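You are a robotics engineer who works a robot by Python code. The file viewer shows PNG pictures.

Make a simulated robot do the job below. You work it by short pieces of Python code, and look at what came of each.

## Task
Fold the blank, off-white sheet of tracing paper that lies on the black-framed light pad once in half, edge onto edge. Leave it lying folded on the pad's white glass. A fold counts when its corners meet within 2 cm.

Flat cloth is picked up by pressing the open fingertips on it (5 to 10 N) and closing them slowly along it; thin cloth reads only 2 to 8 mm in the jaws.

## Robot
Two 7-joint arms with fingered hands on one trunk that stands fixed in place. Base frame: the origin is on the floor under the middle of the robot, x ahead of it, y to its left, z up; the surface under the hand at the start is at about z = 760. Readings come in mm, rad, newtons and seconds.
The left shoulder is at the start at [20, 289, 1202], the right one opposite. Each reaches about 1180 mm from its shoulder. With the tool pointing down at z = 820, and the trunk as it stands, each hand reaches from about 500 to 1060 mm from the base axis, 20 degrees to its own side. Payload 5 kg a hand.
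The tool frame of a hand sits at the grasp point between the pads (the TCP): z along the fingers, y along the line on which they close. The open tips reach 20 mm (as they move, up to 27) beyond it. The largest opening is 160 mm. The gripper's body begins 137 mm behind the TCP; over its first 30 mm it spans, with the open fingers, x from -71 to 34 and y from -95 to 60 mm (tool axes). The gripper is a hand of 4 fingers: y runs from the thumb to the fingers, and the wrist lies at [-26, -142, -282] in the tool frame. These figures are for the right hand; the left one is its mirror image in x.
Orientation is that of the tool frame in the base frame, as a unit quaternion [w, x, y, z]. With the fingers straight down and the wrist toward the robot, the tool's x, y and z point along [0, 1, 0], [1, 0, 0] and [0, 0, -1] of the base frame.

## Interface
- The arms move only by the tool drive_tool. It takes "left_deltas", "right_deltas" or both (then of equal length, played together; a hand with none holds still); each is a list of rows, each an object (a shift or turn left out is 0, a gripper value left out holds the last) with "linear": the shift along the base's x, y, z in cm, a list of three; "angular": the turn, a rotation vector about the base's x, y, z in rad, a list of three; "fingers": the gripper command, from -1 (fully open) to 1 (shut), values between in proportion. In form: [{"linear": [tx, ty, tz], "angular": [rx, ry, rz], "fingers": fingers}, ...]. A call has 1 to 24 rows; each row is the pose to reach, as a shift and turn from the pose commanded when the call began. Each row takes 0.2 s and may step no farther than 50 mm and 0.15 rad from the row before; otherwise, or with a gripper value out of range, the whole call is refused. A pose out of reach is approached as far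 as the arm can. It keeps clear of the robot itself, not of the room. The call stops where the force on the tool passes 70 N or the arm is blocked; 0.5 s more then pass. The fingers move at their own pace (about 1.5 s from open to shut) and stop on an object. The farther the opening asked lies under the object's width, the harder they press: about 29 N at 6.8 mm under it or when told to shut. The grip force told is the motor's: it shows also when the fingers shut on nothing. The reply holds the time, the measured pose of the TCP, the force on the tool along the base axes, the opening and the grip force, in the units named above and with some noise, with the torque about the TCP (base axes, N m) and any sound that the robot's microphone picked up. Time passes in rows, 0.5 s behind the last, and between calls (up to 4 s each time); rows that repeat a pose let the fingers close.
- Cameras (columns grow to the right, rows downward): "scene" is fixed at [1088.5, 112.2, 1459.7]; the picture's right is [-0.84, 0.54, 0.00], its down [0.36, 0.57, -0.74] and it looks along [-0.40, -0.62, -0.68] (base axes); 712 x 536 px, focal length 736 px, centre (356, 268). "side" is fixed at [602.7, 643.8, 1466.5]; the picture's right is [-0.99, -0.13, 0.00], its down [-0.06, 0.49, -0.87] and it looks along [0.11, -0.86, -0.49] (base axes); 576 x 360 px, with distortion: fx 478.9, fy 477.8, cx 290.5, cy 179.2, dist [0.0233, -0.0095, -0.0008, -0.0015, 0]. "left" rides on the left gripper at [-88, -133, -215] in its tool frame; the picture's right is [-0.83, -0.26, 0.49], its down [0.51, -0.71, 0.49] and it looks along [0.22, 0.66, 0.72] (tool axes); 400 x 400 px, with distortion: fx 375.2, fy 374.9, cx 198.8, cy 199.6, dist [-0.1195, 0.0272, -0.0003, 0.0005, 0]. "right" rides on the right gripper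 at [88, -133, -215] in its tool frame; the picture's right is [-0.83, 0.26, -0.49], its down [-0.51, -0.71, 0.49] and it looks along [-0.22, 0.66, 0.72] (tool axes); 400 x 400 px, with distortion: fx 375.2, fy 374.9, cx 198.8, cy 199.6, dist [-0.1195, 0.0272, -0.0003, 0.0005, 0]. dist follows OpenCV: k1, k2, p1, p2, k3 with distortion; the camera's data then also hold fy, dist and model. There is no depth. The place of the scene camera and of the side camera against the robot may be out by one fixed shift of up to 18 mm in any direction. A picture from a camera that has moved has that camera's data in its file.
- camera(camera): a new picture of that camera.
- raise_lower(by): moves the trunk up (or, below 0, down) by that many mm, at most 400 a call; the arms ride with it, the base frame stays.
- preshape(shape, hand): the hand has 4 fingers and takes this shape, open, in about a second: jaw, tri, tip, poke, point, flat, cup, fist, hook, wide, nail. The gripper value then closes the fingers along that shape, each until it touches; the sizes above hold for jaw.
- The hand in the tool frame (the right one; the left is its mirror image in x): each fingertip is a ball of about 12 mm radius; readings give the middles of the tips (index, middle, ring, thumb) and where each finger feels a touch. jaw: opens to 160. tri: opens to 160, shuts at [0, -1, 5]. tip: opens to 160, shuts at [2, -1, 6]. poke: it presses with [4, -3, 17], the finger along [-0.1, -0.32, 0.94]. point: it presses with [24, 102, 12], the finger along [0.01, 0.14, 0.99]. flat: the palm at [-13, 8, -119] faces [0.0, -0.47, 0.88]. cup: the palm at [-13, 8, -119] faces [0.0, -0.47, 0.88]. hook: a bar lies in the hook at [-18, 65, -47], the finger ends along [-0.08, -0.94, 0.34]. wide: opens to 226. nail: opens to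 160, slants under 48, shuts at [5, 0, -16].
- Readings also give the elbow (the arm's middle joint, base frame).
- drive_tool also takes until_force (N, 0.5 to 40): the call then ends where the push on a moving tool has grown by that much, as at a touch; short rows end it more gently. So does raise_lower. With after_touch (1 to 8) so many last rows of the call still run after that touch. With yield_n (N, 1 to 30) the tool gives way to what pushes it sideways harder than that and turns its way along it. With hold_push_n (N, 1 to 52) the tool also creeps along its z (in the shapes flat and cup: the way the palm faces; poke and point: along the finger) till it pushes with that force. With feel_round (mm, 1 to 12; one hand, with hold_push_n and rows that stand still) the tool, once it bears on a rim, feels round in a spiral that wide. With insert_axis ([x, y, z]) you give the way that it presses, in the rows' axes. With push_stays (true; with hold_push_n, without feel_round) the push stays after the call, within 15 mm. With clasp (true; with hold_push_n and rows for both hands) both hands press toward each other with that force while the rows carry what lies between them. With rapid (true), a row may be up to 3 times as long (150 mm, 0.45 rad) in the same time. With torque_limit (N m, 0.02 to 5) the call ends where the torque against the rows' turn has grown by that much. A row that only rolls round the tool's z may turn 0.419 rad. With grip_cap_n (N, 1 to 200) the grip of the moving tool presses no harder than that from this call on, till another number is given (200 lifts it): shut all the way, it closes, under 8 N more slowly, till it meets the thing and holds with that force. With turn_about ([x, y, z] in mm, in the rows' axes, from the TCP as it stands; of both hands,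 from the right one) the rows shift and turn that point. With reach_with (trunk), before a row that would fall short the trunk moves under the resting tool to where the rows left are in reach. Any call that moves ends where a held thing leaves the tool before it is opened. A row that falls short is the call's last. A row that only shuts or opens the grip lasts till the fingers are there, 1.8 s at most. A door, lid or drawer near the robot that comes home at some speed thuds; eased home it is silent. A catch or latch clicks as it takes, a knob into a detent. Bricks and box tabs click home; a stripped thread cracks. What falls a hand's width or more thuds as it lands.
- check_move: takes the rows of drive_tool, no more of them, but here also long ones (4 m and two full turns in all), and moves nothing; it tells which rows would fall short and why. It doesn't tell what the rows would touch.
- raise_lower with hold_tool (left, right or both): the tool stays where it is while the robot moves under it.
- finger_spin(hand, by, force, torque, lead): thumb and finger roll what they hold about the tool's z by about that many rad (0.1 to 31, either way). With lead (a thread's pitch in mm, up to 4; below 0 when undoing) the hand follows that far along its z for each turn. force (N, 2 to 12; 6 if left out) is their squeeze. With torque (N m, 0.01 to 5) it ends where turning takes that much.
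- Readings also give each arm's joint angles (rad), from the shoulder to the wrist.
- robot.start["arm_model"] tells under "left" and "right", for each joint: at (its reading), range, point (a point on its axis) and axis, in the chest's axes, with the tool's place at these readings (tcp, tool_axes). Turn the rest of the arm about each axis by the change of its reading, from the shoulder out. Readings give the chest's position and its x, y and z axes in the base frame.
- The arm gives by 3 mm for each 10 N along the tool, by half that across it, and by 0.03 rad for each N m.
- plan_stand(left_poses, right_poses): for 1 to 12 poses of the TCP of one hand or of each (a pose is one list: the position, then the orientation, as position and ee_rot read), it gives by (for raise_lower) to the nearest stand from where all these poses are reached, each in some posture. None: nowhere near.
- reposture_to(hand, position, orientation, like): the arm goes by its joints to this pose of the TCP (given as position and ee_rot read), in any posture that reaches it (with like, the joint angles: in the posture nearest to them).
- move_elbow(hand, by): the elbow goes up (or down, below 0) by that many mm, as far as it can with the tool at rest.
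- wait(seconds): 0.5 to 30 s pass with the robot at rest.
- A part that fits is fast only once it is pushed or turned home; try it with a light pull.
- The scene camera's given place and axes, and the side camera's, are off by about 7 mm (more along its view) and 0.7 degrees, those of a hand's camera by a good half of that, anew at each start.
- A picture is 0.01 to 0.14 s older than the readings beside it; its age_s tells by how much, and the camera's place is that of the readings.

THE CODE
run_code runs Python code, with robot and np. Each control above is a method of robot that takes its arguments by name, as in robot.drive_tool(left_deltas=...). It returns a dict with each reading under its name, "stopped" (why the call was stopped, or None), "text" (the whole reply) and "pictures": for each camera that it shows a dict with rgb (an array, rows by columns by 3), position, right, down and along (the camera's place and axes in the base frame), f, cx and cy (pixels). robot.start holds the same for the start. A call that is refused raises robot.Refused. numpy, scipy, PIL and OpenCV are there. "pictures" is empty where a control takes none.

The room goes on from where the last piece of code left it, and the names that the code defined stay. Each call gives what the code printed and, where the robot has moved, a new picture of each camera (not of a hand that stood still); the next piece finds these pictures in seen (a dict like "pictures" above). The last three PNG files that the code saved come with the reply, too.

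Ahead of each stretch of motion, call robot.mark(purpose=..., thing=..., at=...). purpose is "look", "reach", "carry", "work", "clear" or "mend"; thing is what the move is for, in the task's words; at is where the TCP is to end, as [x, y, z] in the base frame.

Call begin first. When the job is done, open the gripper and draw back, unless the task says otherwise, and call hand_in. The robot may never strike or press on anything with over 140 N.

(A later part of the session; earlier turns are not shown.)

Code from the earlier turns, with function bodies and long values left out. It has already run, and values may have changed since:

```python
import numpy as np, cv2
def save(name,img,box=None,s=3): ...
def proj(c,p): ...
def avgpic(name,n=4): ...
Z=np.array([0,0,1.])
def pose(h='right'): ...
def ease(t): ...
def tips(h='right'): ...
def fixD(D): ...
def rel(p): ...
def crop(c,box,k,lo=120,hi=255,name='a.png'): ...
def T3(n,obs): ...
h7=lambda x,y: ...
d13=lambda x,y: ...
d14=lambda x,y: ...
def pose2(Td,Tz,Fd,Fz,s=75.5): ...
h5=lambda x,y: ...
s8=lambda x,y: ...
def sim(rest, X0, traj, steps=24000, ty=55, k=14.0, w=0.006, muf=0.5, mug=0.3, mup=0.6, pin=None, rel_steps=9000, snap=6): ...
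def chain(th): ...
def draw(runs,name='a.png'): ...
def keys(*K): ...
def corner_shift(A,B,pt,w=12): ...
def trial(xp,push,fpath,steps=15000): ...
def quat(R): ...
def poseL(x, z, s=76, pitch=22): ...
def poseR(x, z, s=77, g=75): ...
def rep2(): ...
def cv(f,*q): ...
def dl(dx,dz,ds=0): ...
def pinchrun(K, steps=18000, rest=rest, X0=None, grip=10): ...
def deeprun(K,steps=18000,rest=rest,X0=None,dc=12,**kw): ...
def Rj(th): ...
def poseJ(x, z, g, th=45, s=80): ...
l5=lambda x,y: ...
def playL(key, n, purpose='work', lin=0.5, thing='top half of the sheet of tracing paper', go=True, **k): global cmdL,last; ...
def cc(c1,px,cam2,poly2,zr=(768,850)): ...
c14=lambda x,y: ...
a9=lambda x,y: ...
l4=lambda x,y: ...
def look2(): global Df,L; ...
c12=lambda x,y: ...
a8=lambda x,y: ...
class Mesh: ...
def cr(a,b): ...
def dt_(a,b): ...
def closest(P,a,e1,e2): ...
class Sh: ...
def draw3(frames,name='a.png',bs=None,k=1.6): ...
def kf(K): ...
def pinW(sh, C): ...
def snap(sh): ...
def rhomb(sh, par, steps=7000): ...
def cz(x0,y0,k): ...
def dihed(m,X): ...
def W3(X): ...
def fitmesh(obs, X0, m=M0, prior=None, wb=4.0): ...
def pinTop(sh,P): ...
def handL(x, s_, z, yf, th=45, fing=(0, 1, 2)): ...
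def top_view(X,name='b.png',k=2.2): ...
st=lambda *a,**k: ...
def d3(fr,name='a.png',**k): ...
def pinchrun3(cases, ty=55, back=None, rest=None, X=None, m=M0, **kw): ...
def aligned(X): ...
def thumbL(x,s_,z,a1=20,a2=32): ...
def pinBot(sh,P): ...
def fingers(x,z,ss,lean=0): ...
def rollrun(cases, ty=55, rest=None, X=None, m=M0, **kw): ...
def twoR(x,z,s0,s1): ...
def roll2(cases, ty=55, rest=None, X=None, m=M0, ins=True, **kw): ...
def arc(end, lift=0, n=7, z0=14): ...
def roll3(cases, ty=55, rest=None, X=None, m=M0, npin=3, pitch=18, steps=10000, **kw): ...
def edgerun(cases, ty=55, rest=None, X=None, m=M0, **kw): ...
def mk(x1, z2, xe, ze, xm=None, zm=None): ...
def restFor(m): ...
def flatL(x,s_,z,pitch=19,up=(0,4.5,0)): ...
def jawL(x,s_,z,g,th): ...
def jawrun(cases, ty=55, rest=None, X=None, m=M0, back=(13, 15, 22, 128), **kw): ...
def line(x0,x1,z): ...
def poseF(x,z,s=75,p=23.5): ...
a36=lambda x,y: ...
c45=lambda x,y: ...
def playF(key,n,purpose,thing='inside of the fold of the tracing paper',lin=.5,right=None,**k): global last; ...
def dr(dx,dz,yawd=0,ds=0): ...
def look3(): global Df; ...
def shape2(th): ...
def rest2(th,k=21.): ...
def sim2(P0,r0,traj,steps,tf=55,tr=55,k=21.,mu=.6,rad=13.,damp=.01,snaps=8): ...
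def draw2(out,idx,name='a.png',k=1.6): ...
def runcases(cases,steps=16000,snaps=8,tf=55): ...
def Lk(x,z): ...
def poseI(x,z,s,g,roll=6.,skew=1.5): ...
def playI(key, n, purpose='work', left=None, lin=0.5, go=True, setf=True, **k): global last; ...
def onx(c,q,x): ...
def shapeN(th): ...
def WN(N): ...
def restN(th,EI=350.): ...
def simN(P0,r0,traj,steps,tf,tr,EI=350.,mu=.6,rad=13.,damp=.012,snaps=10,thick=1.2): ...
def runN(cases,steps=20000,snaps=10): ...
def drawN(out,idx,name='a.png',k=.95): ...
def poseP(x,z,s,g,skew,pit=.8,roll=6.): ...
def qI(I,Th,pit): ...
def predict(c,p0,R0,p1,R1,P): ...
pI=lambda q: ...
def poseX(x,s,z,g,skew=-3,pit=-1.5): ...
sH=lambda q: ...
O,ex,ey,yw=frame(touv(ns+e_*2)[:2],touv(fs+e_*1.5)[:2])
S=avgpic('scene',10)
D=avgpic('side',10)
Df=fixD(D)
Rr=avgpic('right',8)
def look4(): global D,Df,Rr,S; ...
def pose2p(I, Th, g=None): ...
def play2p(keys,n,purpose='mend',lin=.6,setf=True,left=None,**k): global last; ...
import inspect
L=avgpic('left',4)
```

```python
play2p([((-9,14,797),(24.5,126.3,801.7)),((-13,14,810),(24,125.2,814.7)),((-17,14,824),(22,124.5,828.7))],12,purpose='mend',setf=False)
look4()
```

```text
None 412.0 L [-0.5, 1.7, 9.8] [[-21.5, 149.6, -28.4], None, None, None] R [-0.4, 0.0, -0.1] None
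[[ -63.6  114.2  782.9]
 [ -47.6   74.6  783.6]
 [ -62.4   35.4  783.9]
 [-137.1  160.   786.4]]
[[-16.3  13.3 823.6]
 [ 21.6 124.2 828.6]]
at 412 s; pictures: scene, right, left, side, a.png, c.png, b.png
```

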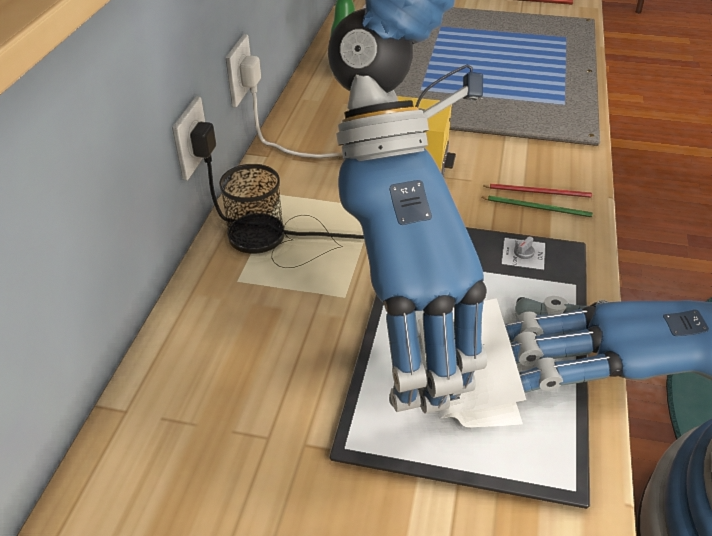

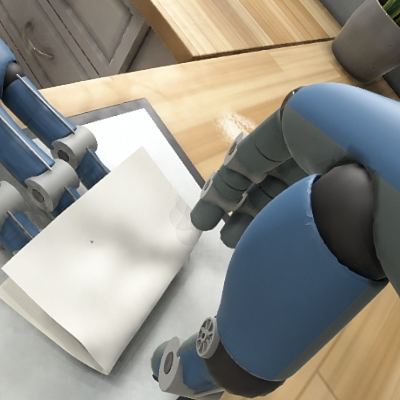

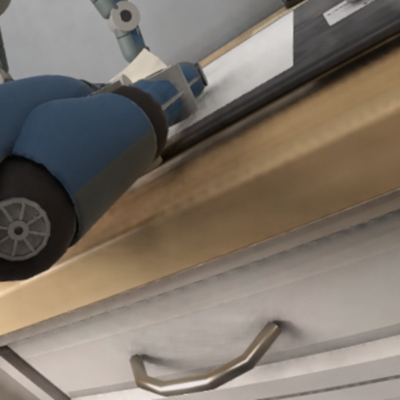

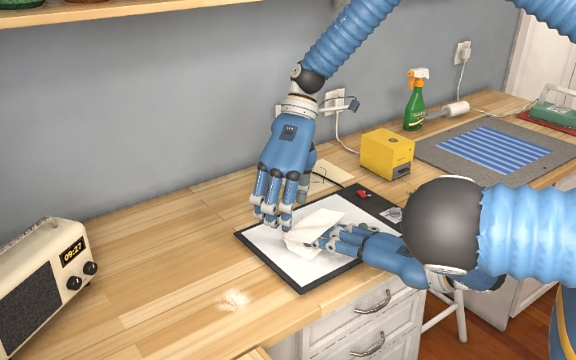

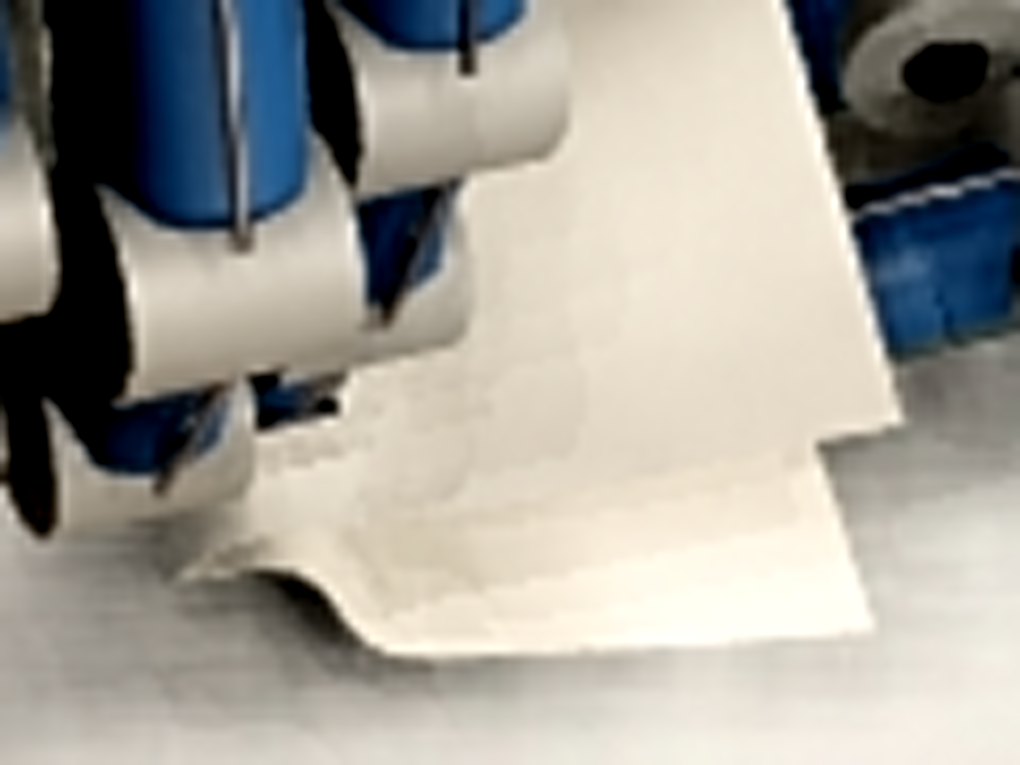

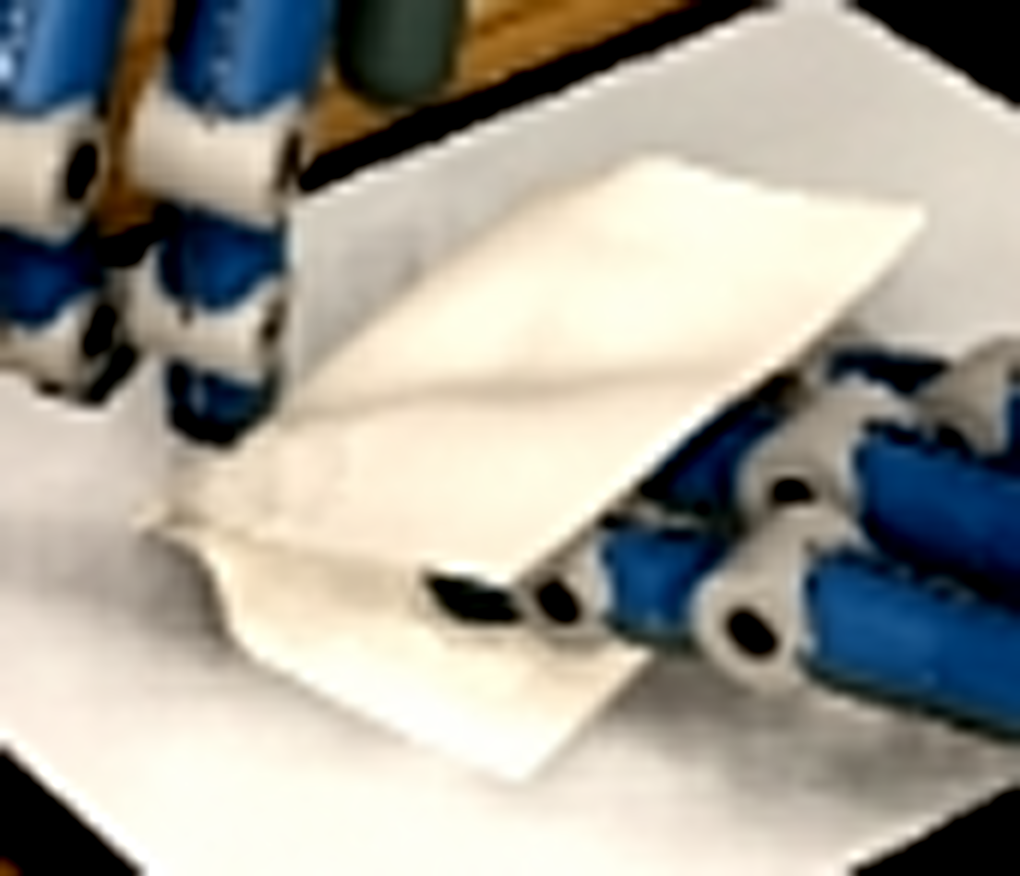

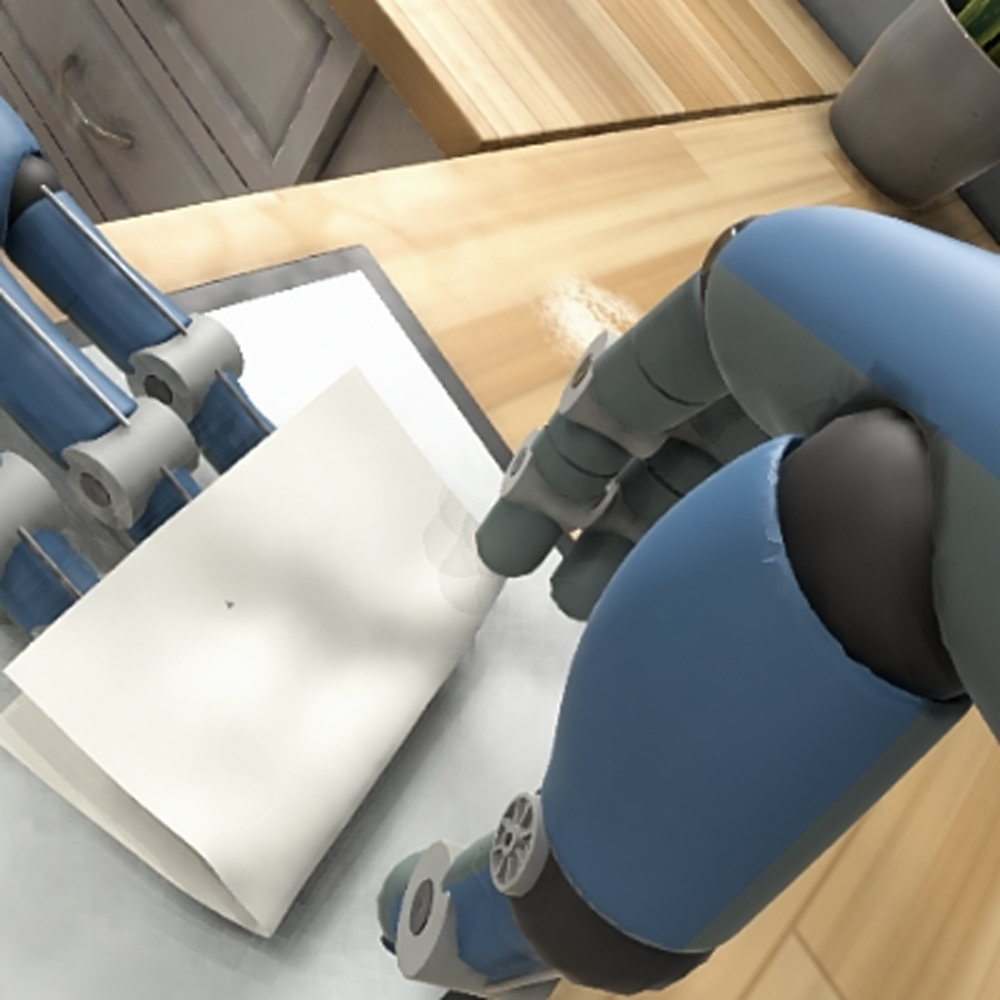

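```python
A=cz(420,350,8.5);C=cz(268,195,12);B=cz(0,0,2.5)
for n,a,c in [('botN',(872,627),(520,780)),('K',(385,652),(235,645)),('rev',(295,572),(200,548)),('crease',(178,578),(140,520)),('flapN',(903,422),(505,582))]:
    try:T3(n,[(S,A(a)),(Df,C(c))])
    except Exception as e:print(n,e)
T3('flapN',[(S,A((903,422))),(Df,C((505,582))),(Rr,B((358,367)))])
T3('flapF',[(Df,C((925,210))),(Rr,B((5,671)))])
print([onx(Rr,B(q),x) for q,x in [((268,938),3),((268,938),0)]])
crop(S,(435,385,505,435),14,120,255,'a.png');crop(D,(272,225,322,265),20,120,255,'c.png');crop(Rr,(0,250,130,390),7,100,250,'b.png')
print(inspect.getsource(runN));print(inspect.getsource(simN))
```

```text
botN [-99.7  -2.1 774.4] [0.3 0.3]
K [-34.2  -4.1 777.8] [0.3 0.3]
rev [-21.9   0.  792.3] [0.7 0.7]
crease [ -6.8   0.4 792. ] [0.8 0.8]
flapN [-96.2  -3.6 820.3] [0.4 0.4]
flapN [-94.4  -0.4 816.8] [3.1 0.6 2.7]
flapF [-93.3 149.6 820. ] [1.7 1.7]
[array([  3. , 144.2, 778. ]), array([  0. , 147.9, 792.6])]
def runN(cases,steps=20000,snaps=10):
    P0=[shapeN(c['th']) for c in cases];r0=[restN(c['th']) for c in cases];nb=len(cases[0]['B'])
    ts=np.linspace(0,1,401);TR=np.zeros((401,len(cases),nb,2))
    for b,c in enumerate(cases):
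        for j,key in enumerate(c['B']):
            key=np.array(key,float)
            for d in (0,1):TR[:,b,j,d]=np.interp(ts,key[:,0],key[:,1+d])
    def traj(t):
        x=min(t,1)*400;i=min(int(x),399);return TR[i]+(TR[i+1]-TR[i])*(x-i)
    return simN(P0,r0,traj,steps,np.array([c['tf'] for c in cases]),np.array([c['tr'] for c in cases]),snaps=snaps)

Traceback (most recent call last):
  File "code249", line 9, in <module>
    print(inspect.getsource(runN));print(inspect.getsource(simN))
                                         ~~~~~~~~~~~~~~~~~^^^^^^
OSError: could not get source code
at 412 s; pictures: a.png, c.png, b.png
```

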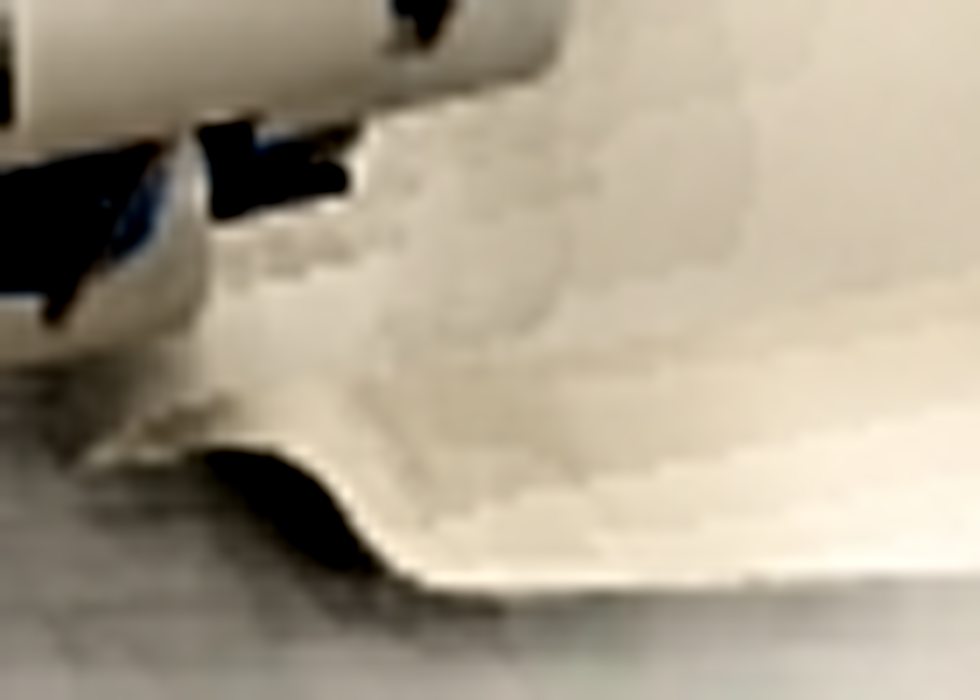

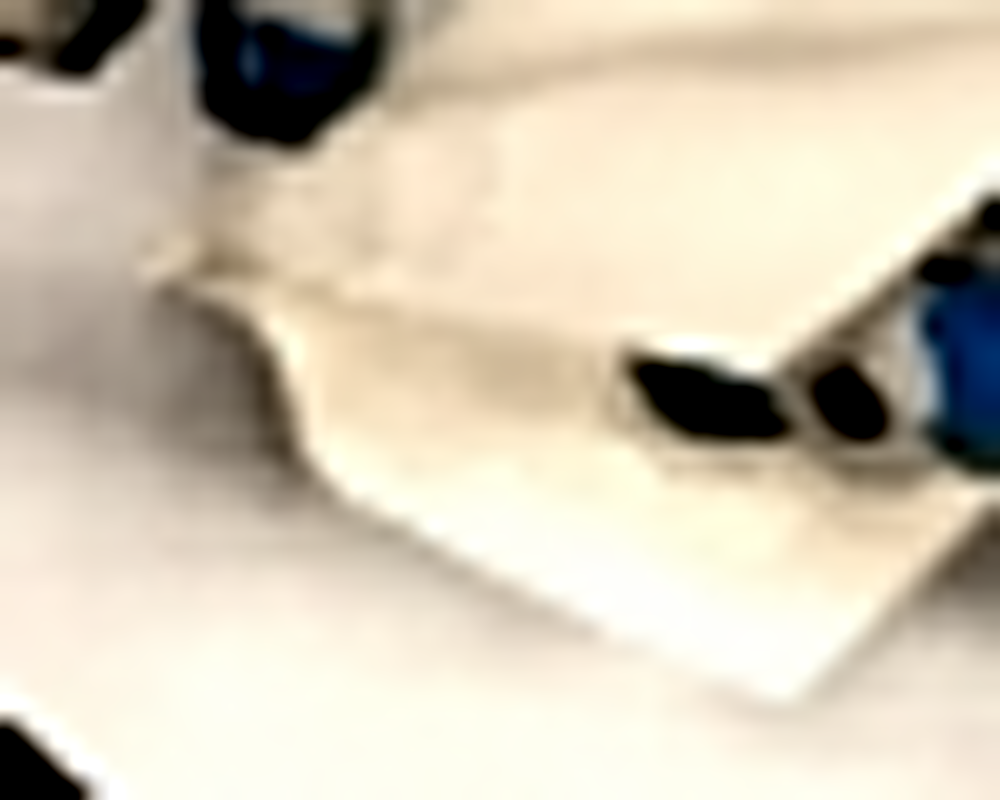

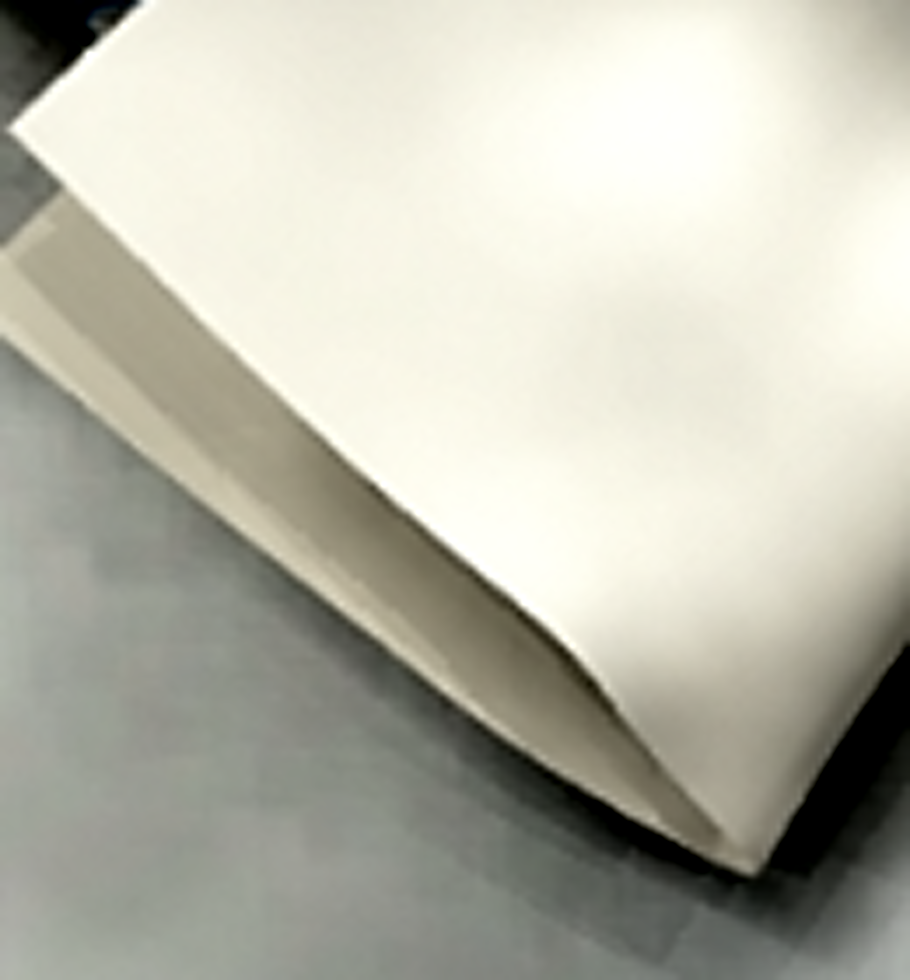

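```python
print(cc(Rr,[B(q) for q in [(5,671),(100,765),(170,828),(205,860),(235,895),(268,938)]],Df,[C(q) for q in [(925,210),(800,195),(700,170),(660,155),(600,170),(530,205),(480,240)]]).round(1))
crop(D,(295,200,350,235),18,150,255,'c.png')
crop(S,(440,290,540,400),9,150,255,'a.png')
for k in ['S','D','Df']:print(k,rel(globals()[k]['position']))
print(rel(Rr['position']))
print(np.round(proj(Df,np.array([O+ex*x+ey*149+Z*z for x,z in [(3,772),(0,785),(-2,795),(-18,805),(-33,812)]]))*12-np.array([268,195])*12+5.5))
```

```text
[[-91.7 148.8 820.2   0.1]
 [-61.3 148.3 813.2   0. ]
 [-38.9 147.9 811.    0. ]
 [-27.1 147.3 807.8   0. ]
 [-14.7 146.7 799.    0. ]
 [  1.8 145.6 783.8   0. ]]
S [[ 118.1 -479.2 1459.7]]
D [[-564.  -710.1 1466.5]]
Df [[-567.9 -719.9 1466.5]]
[[ -52.1  213.7 1046.8]]
[[519. 251.]
 [532. 206.]
 [541. 170.]
 [604. 154.]
 [665. 149.]]
at 412 s; pictures: c.png, a.png
```

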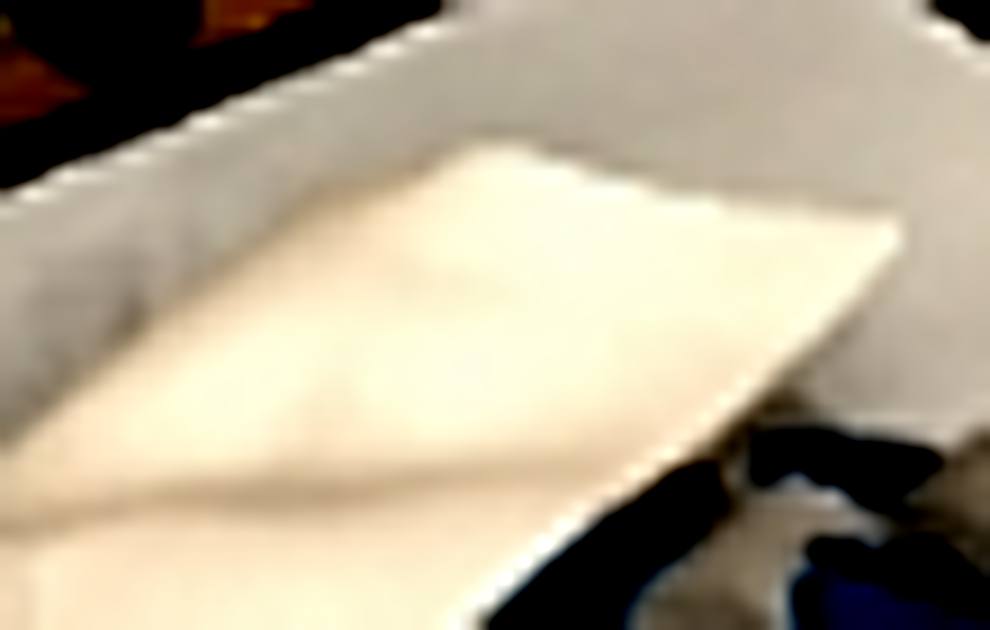

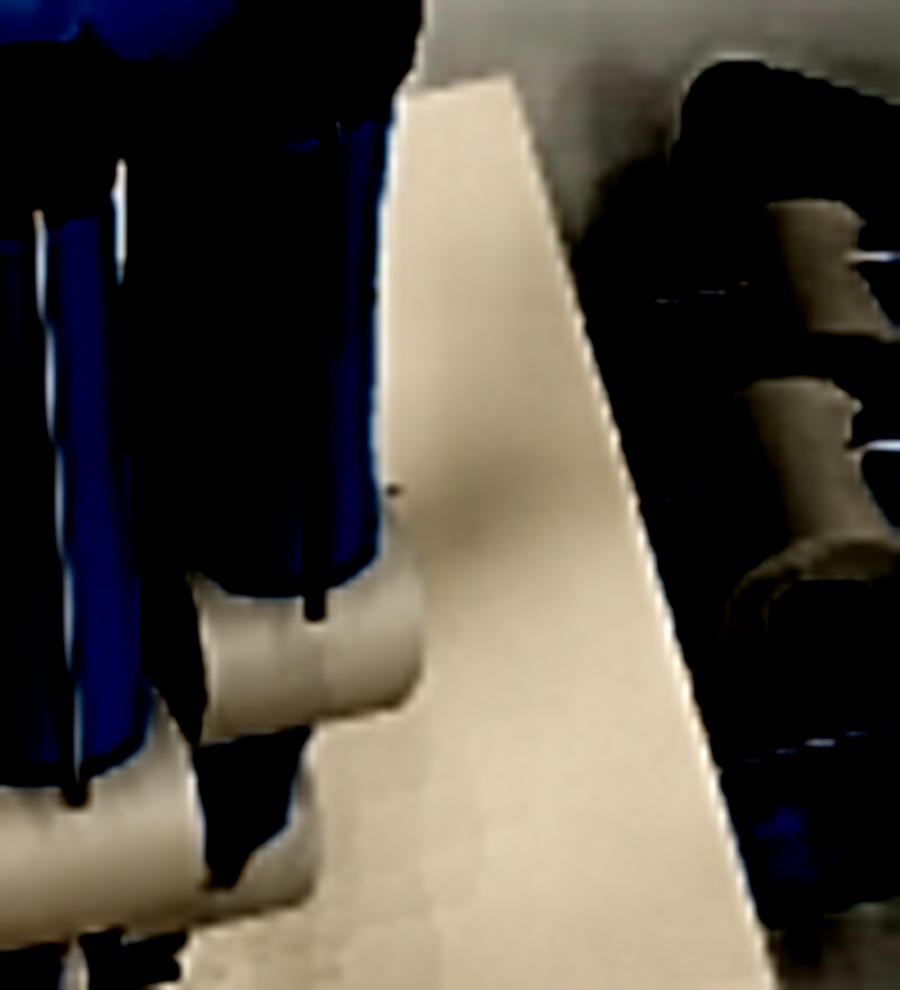

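```python
play2p([((-17,16,822),(-2,129,829)),((-17,18,816),(-18,133,825)),((-17,19,807.5),(-20,134,816))],9,purpose='reach',setf=False)
p0,_=pose('left')
robot.mark(purpose='clear',thing='inside of the fold of the tracing paper',at=(p0-ex*88+Z*3).tolist())
last=robot.drive_tool(left_deltas=[dl(0,5),dl(0,10),dl(0,14.5)]);rep2()
```

```text
None 414.7 L [-1.7, 0.6, 12.0] [[-21.3, 147.5, -29.1], [18.6, 163.0, -19.7], None, None] R [0.9, 0.2, -0.5] None
[[ -64.5  115.   783.7]
 [ -47.6   74.7  784.6]
 [ -63.    35.9  785.1]
 [-137.6  160.6  787. ]]
[[-17.6  15.9 807.7]
 [-20.4 132.9 816.6]]
None 416.0 L [-2.3, 1.1, 3.2] None R [-0.5, 0.3, 0.1] None
[[ -63.5  114.   788.4]
 [ -46.3   76.7  784.7]
 [ -61.5   36.9  789.4]
 [-136.1  161.5  793.8]]
[[-17.6  15.9 807.2]
 [-20.4 132.9 816.1]]
at 416 s; pictures: scene, right, left, side
```

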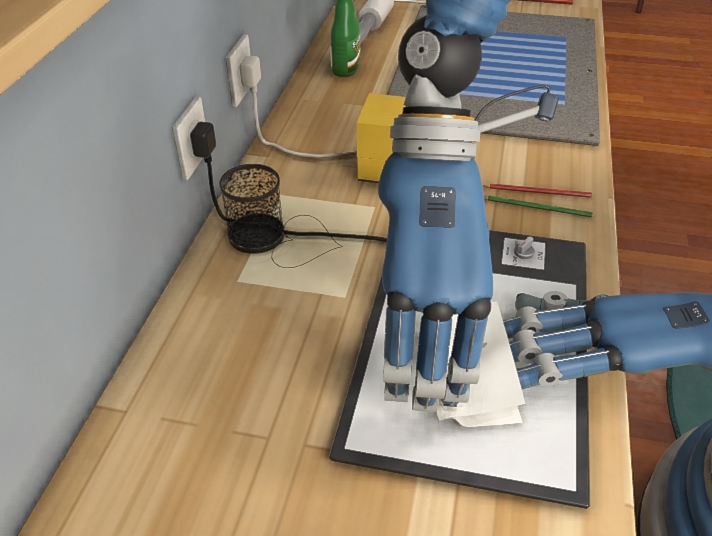

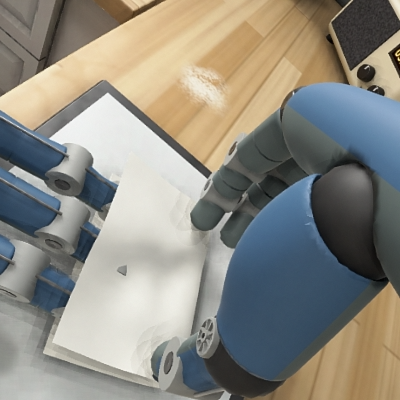

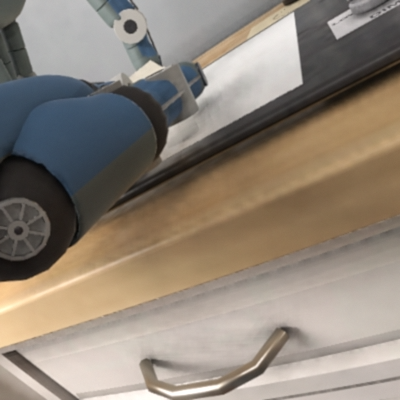

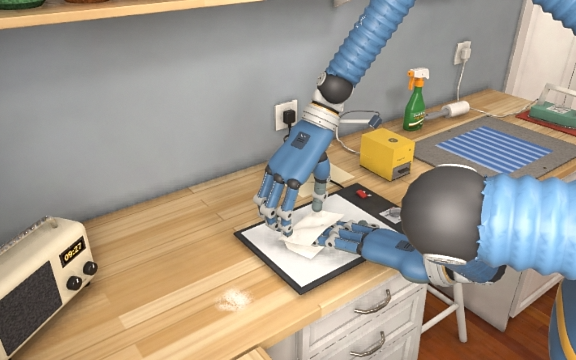

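```python
last=robot.drive_tool(left_deltas=[dl(0,3.5),dl(0,6),dl(-1,6.5)]);rep2()
if abs(last['left_wrist_force'][2])<1.2 and tips('left')[1,2]>785.2:
    last=robot.drive_tool(left_deltas=[dl(-84*ease(i/9),0) for i in range(1,10)]);rep2()
look4()
```

```text
None 417.2 L [-0.4, -0.1, 0.0] None R [-1.1, -0.3, -1.5] None
[[ -61.6  112.1  791. ]
 [ -44.9   74.5  789.7]
 [ -59.4   35.   792. ]
 [-134.2  159.5  797.4]]
[[-17.6  15.9 807.2]
 [-20.4 132.9 816.1]]
None 419.5 L [0.3, -0.3, -0.7] None R [0.1, 1.0, -0.6] None
[[-146.2  112.4  791.9]
 [-129.5   74.8  790.7]
 [-144.1   35.3  792.9]
 [-218.8  159.8  798.1]]
[[-18.2  15.1 807.7]
 [-21.  132.1 816.6]]
at 419 s; pictures: scene, left, side, a.png, c.png, b.png
```

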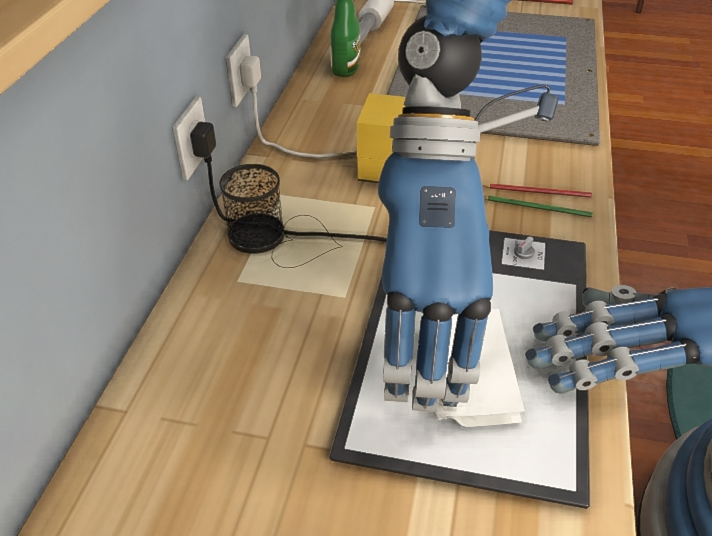

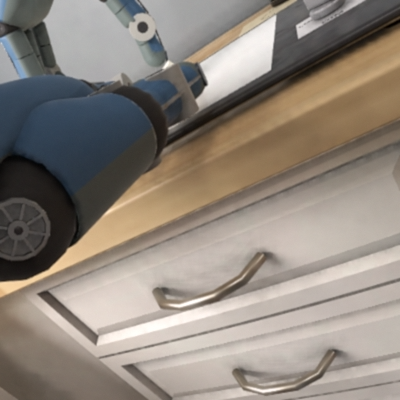

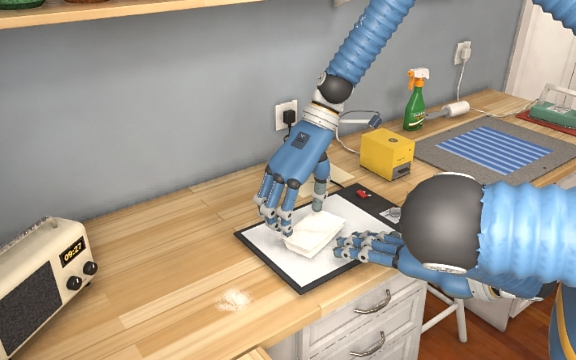

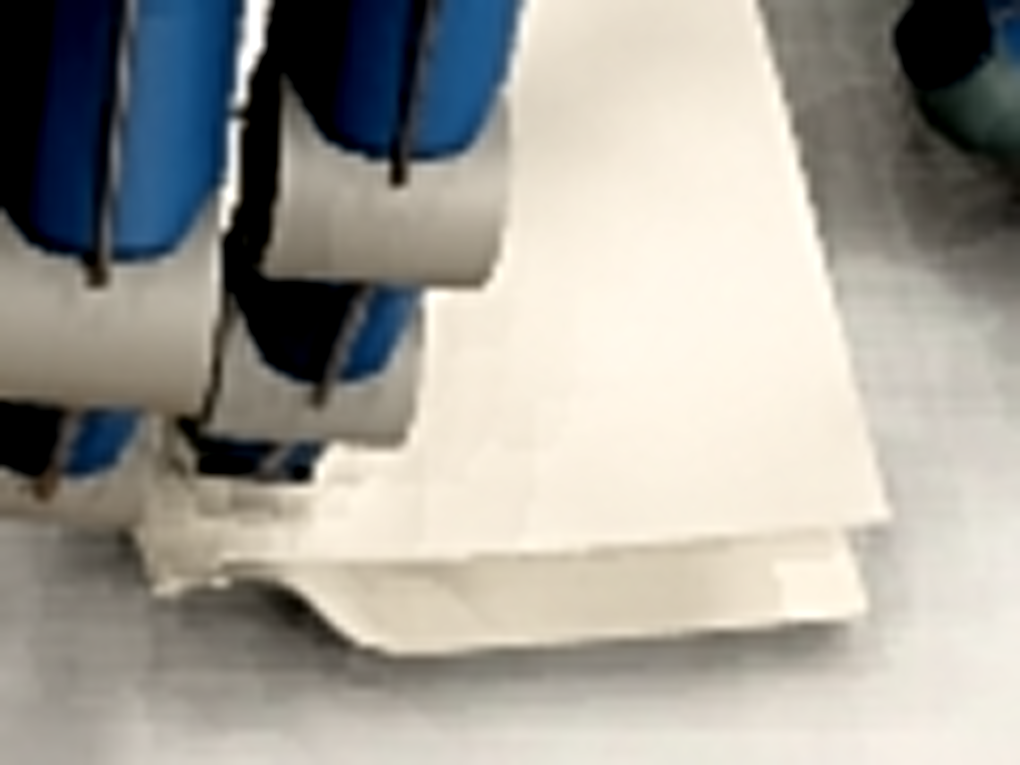

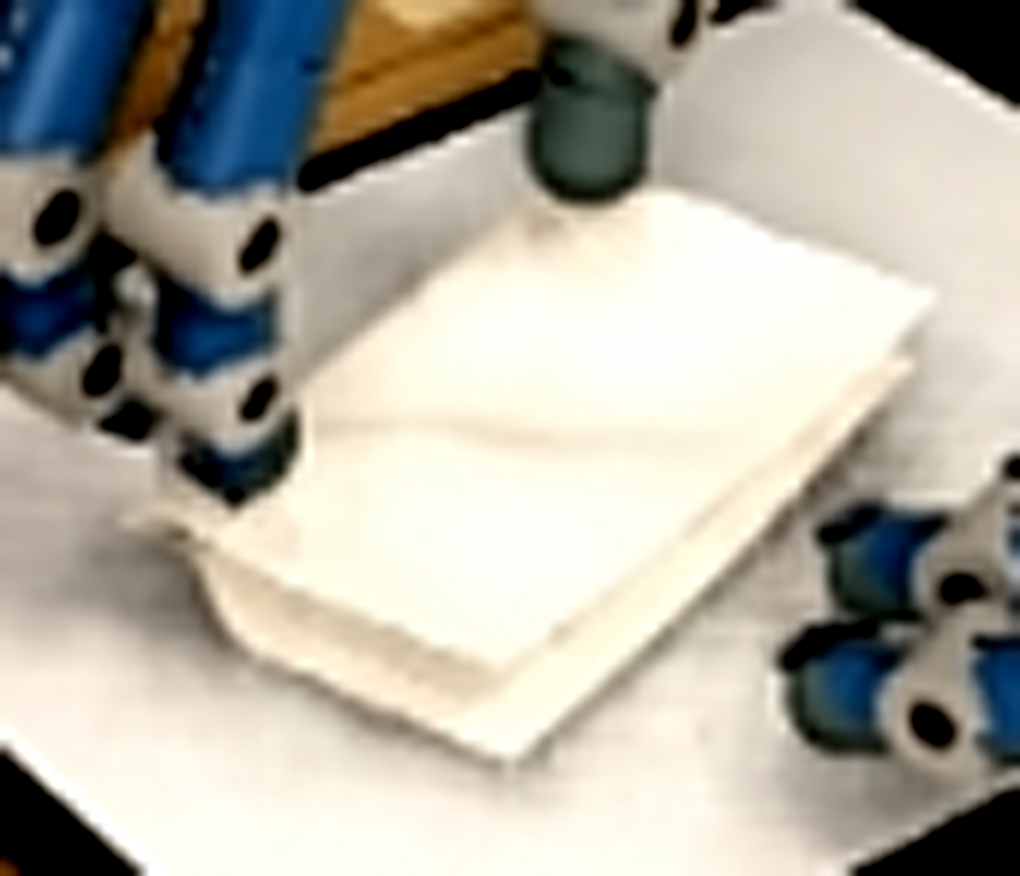

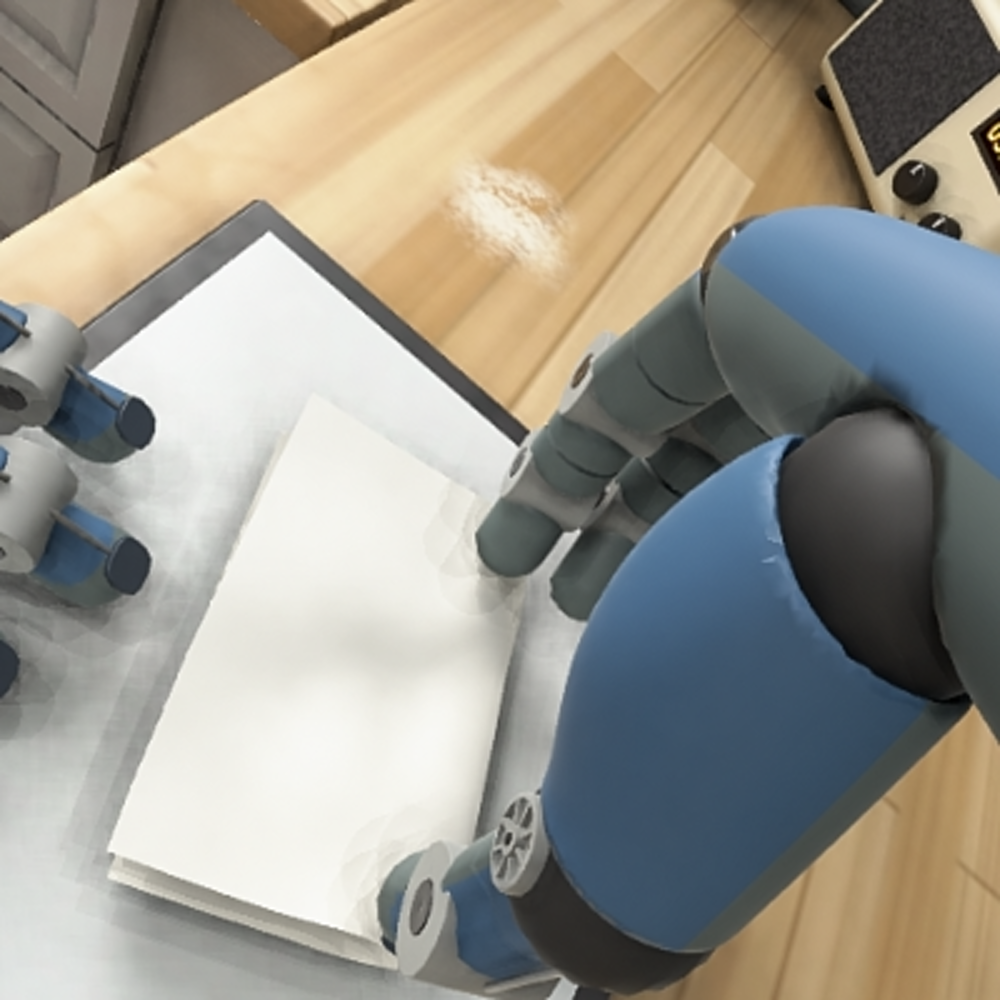

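```python
a=T3('botN',[(S,A((866,612))),(Df,C((515,762)))]);b=T3('flapN',[(S,A((892,518))),(Df,C((503,665)))]);print(np.linalg.norm(a-b))
a=T3('botF',[(Rr,B((106,878))),(Df,C((915,362)))]);b=T3('flapF',[(Rr,B((107,851))),(Df,C((938,293)))]);print(np.linalg.norm(a-b))
robot.mark(purpose='clear',thing='fold of the tracing paper',at=(pose()[0]+Z*26).tolist())
last=robot.drive_tool(right_deltas=[dr(0,z) for z in (2,5,9,15,21,26)]);rep2();look4()
```

```text
botN [-98.4  -2.  778. ] [0.2 0.2]
flapN [-97.2  -5.1 802.5] [0.3 0.3]
24.71189871946873
botF [-93.9 149.4 782.9] [1.3 1.3]
flapF [-98.9 147.1 803.7] [1.8 1.8]
21.44159279754703
None 421.1 L [-0.3, -0.8, 0.4] None R [-0.4, 0.6, 0.5] None
[[-145.8  112.2  791.8]
 [-129.1   74.6  790.5]
 [-143.7   35.1  792.8]
 [-218.4  159.6  798.2]]
[[-17.7  15.8 833.9]
 [-20.5 132.7 842.8]]
at 421 s; pictures: scene, right, side, a.png, c.png, b.png
```

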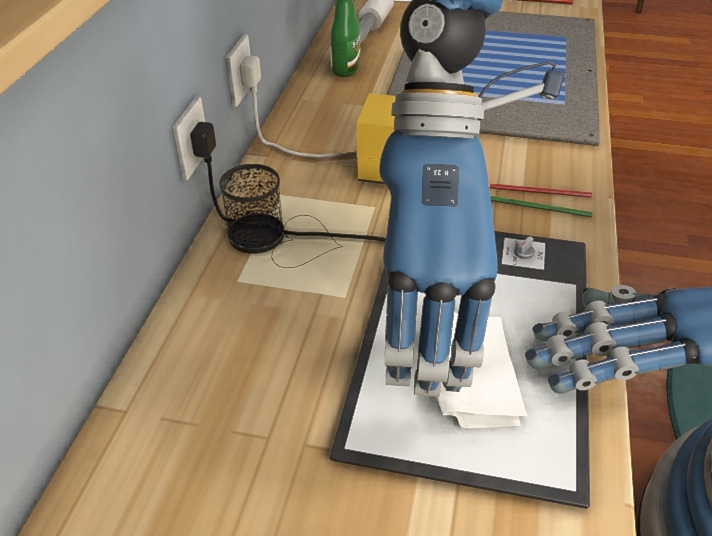

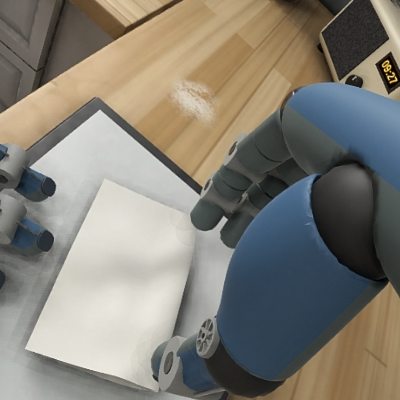

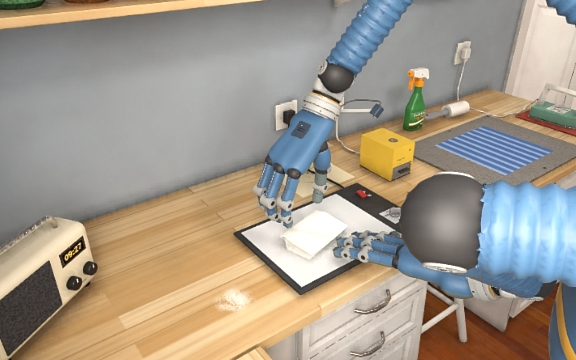

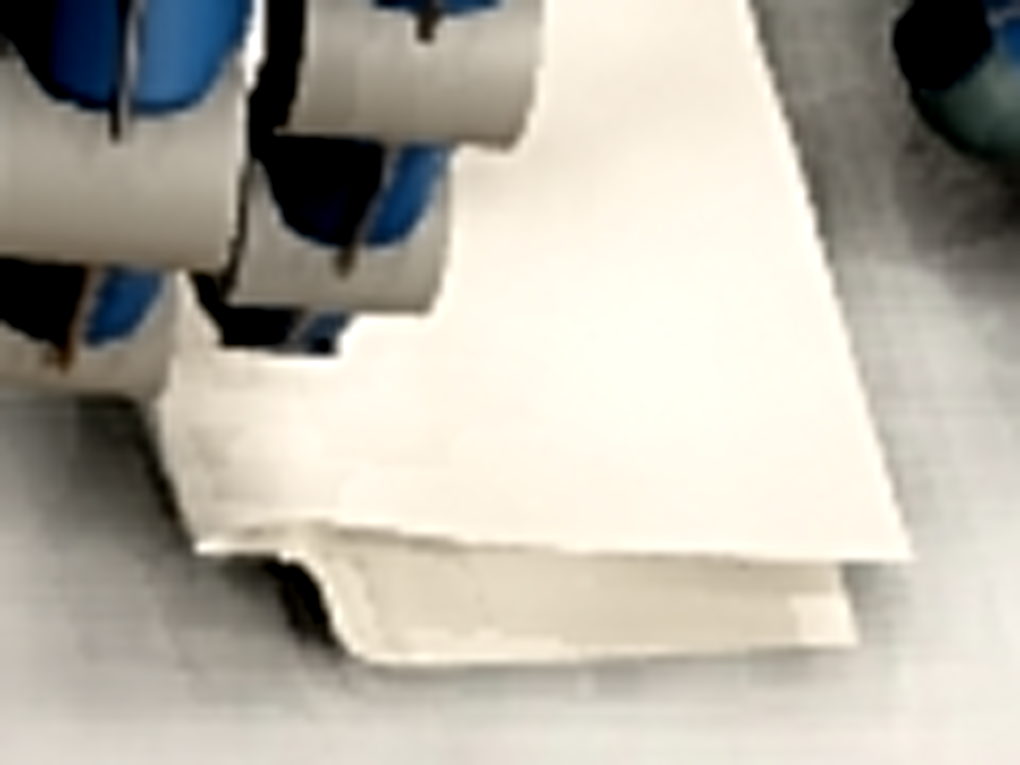

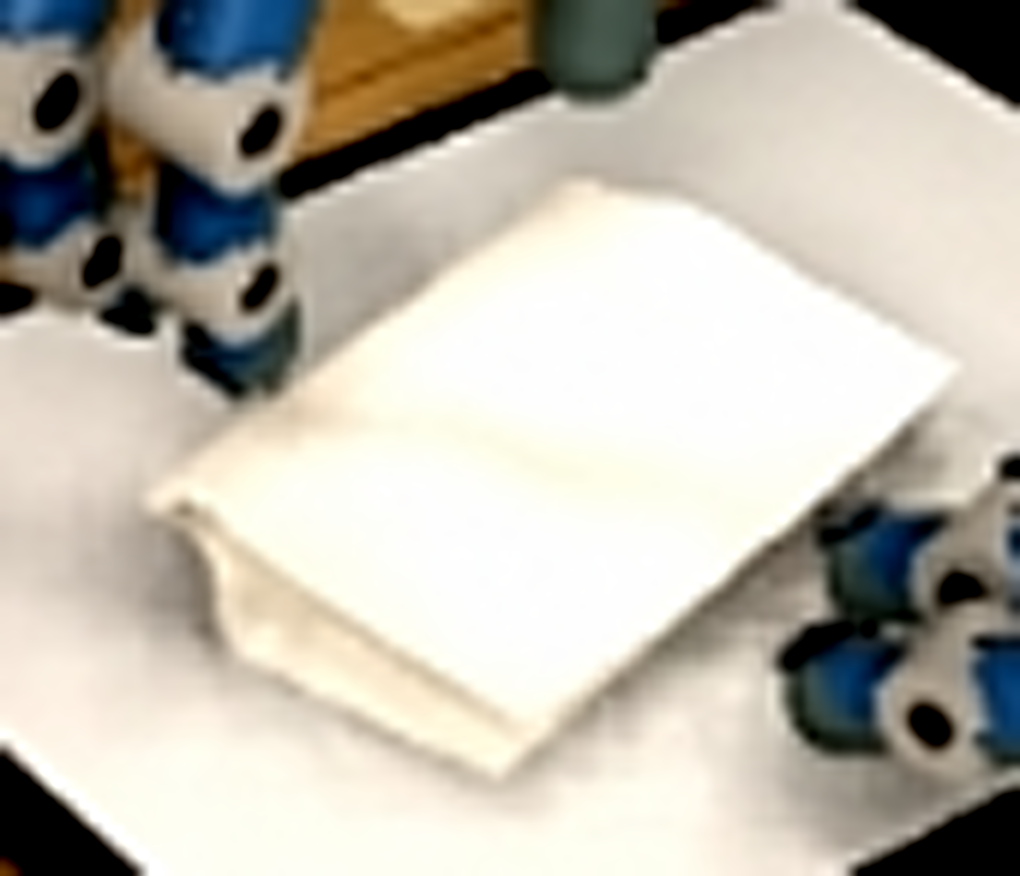

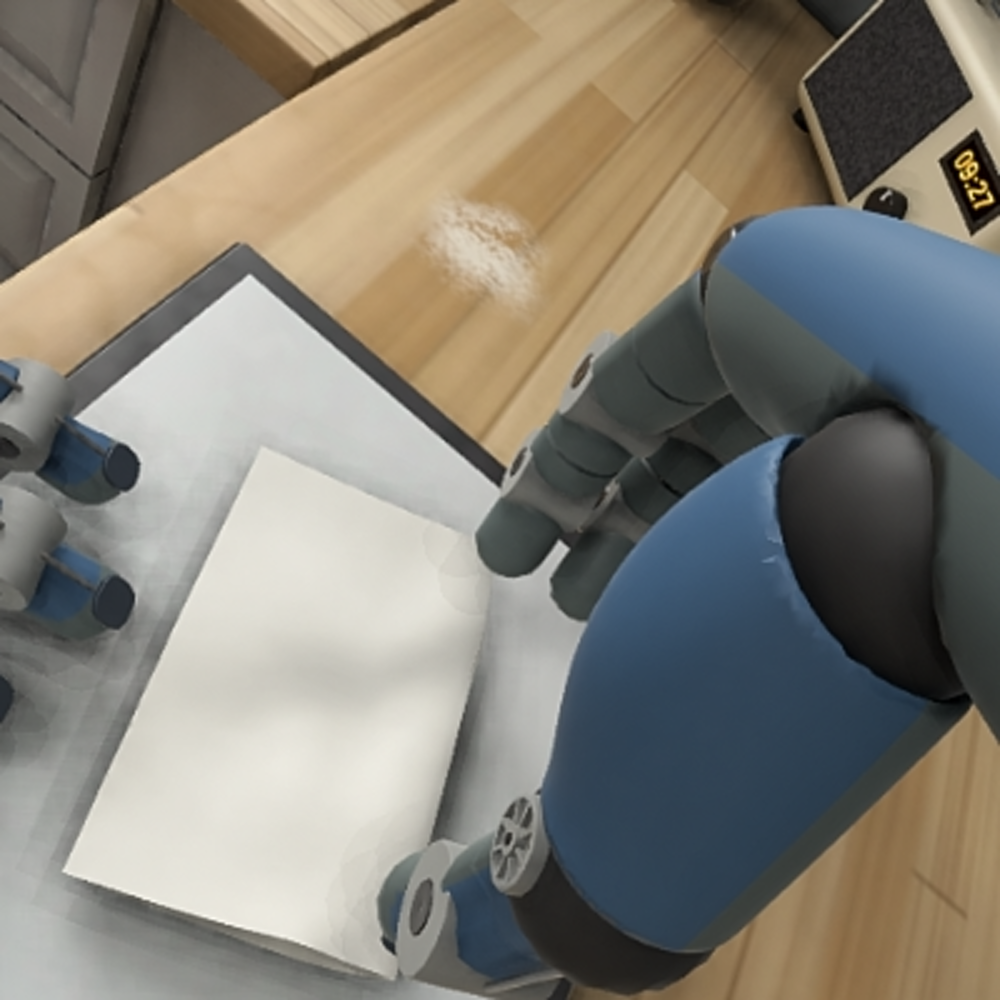

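```python
S=avgpic('scene',10);D=avgpic('side',10);Df=fixD(D);Rr=avgpic('right',8)
a=T3('botN',[(S,A((860,645))),(Df,C((500,778)))])
b=T3('flapN',[(S,A((915,558))),(Rr,B((262,447)))]);print(np.linalg.norm(a-b), (proj(Df,b)-[268,195]+.5)*12)
b2=T3('flapF',[(Rr,B((62,872))),(Df,C((960,368)))])
print(proj(S,b2))
crop(S,(500,400,540,435),24,150,255,'a.png');crop(D,(295,242,325,266),32,190,255,'c.png');crop(Rr,(10,320,170,400),6.2,100,230,'b.png')
```

```text
botN [-97.2  -5.4 775.6] [0.1 0.1]
flapN [-101.5   -0.3  787.9] [2.2 2.2]
13.942915536577026 [[536.3 721.2]]
flapF [-104.3  148.6  786.2] [1.8 1.8]
[[499.4 318.6]]
at 421 s; pictures: a.png, c.png, b.png
```

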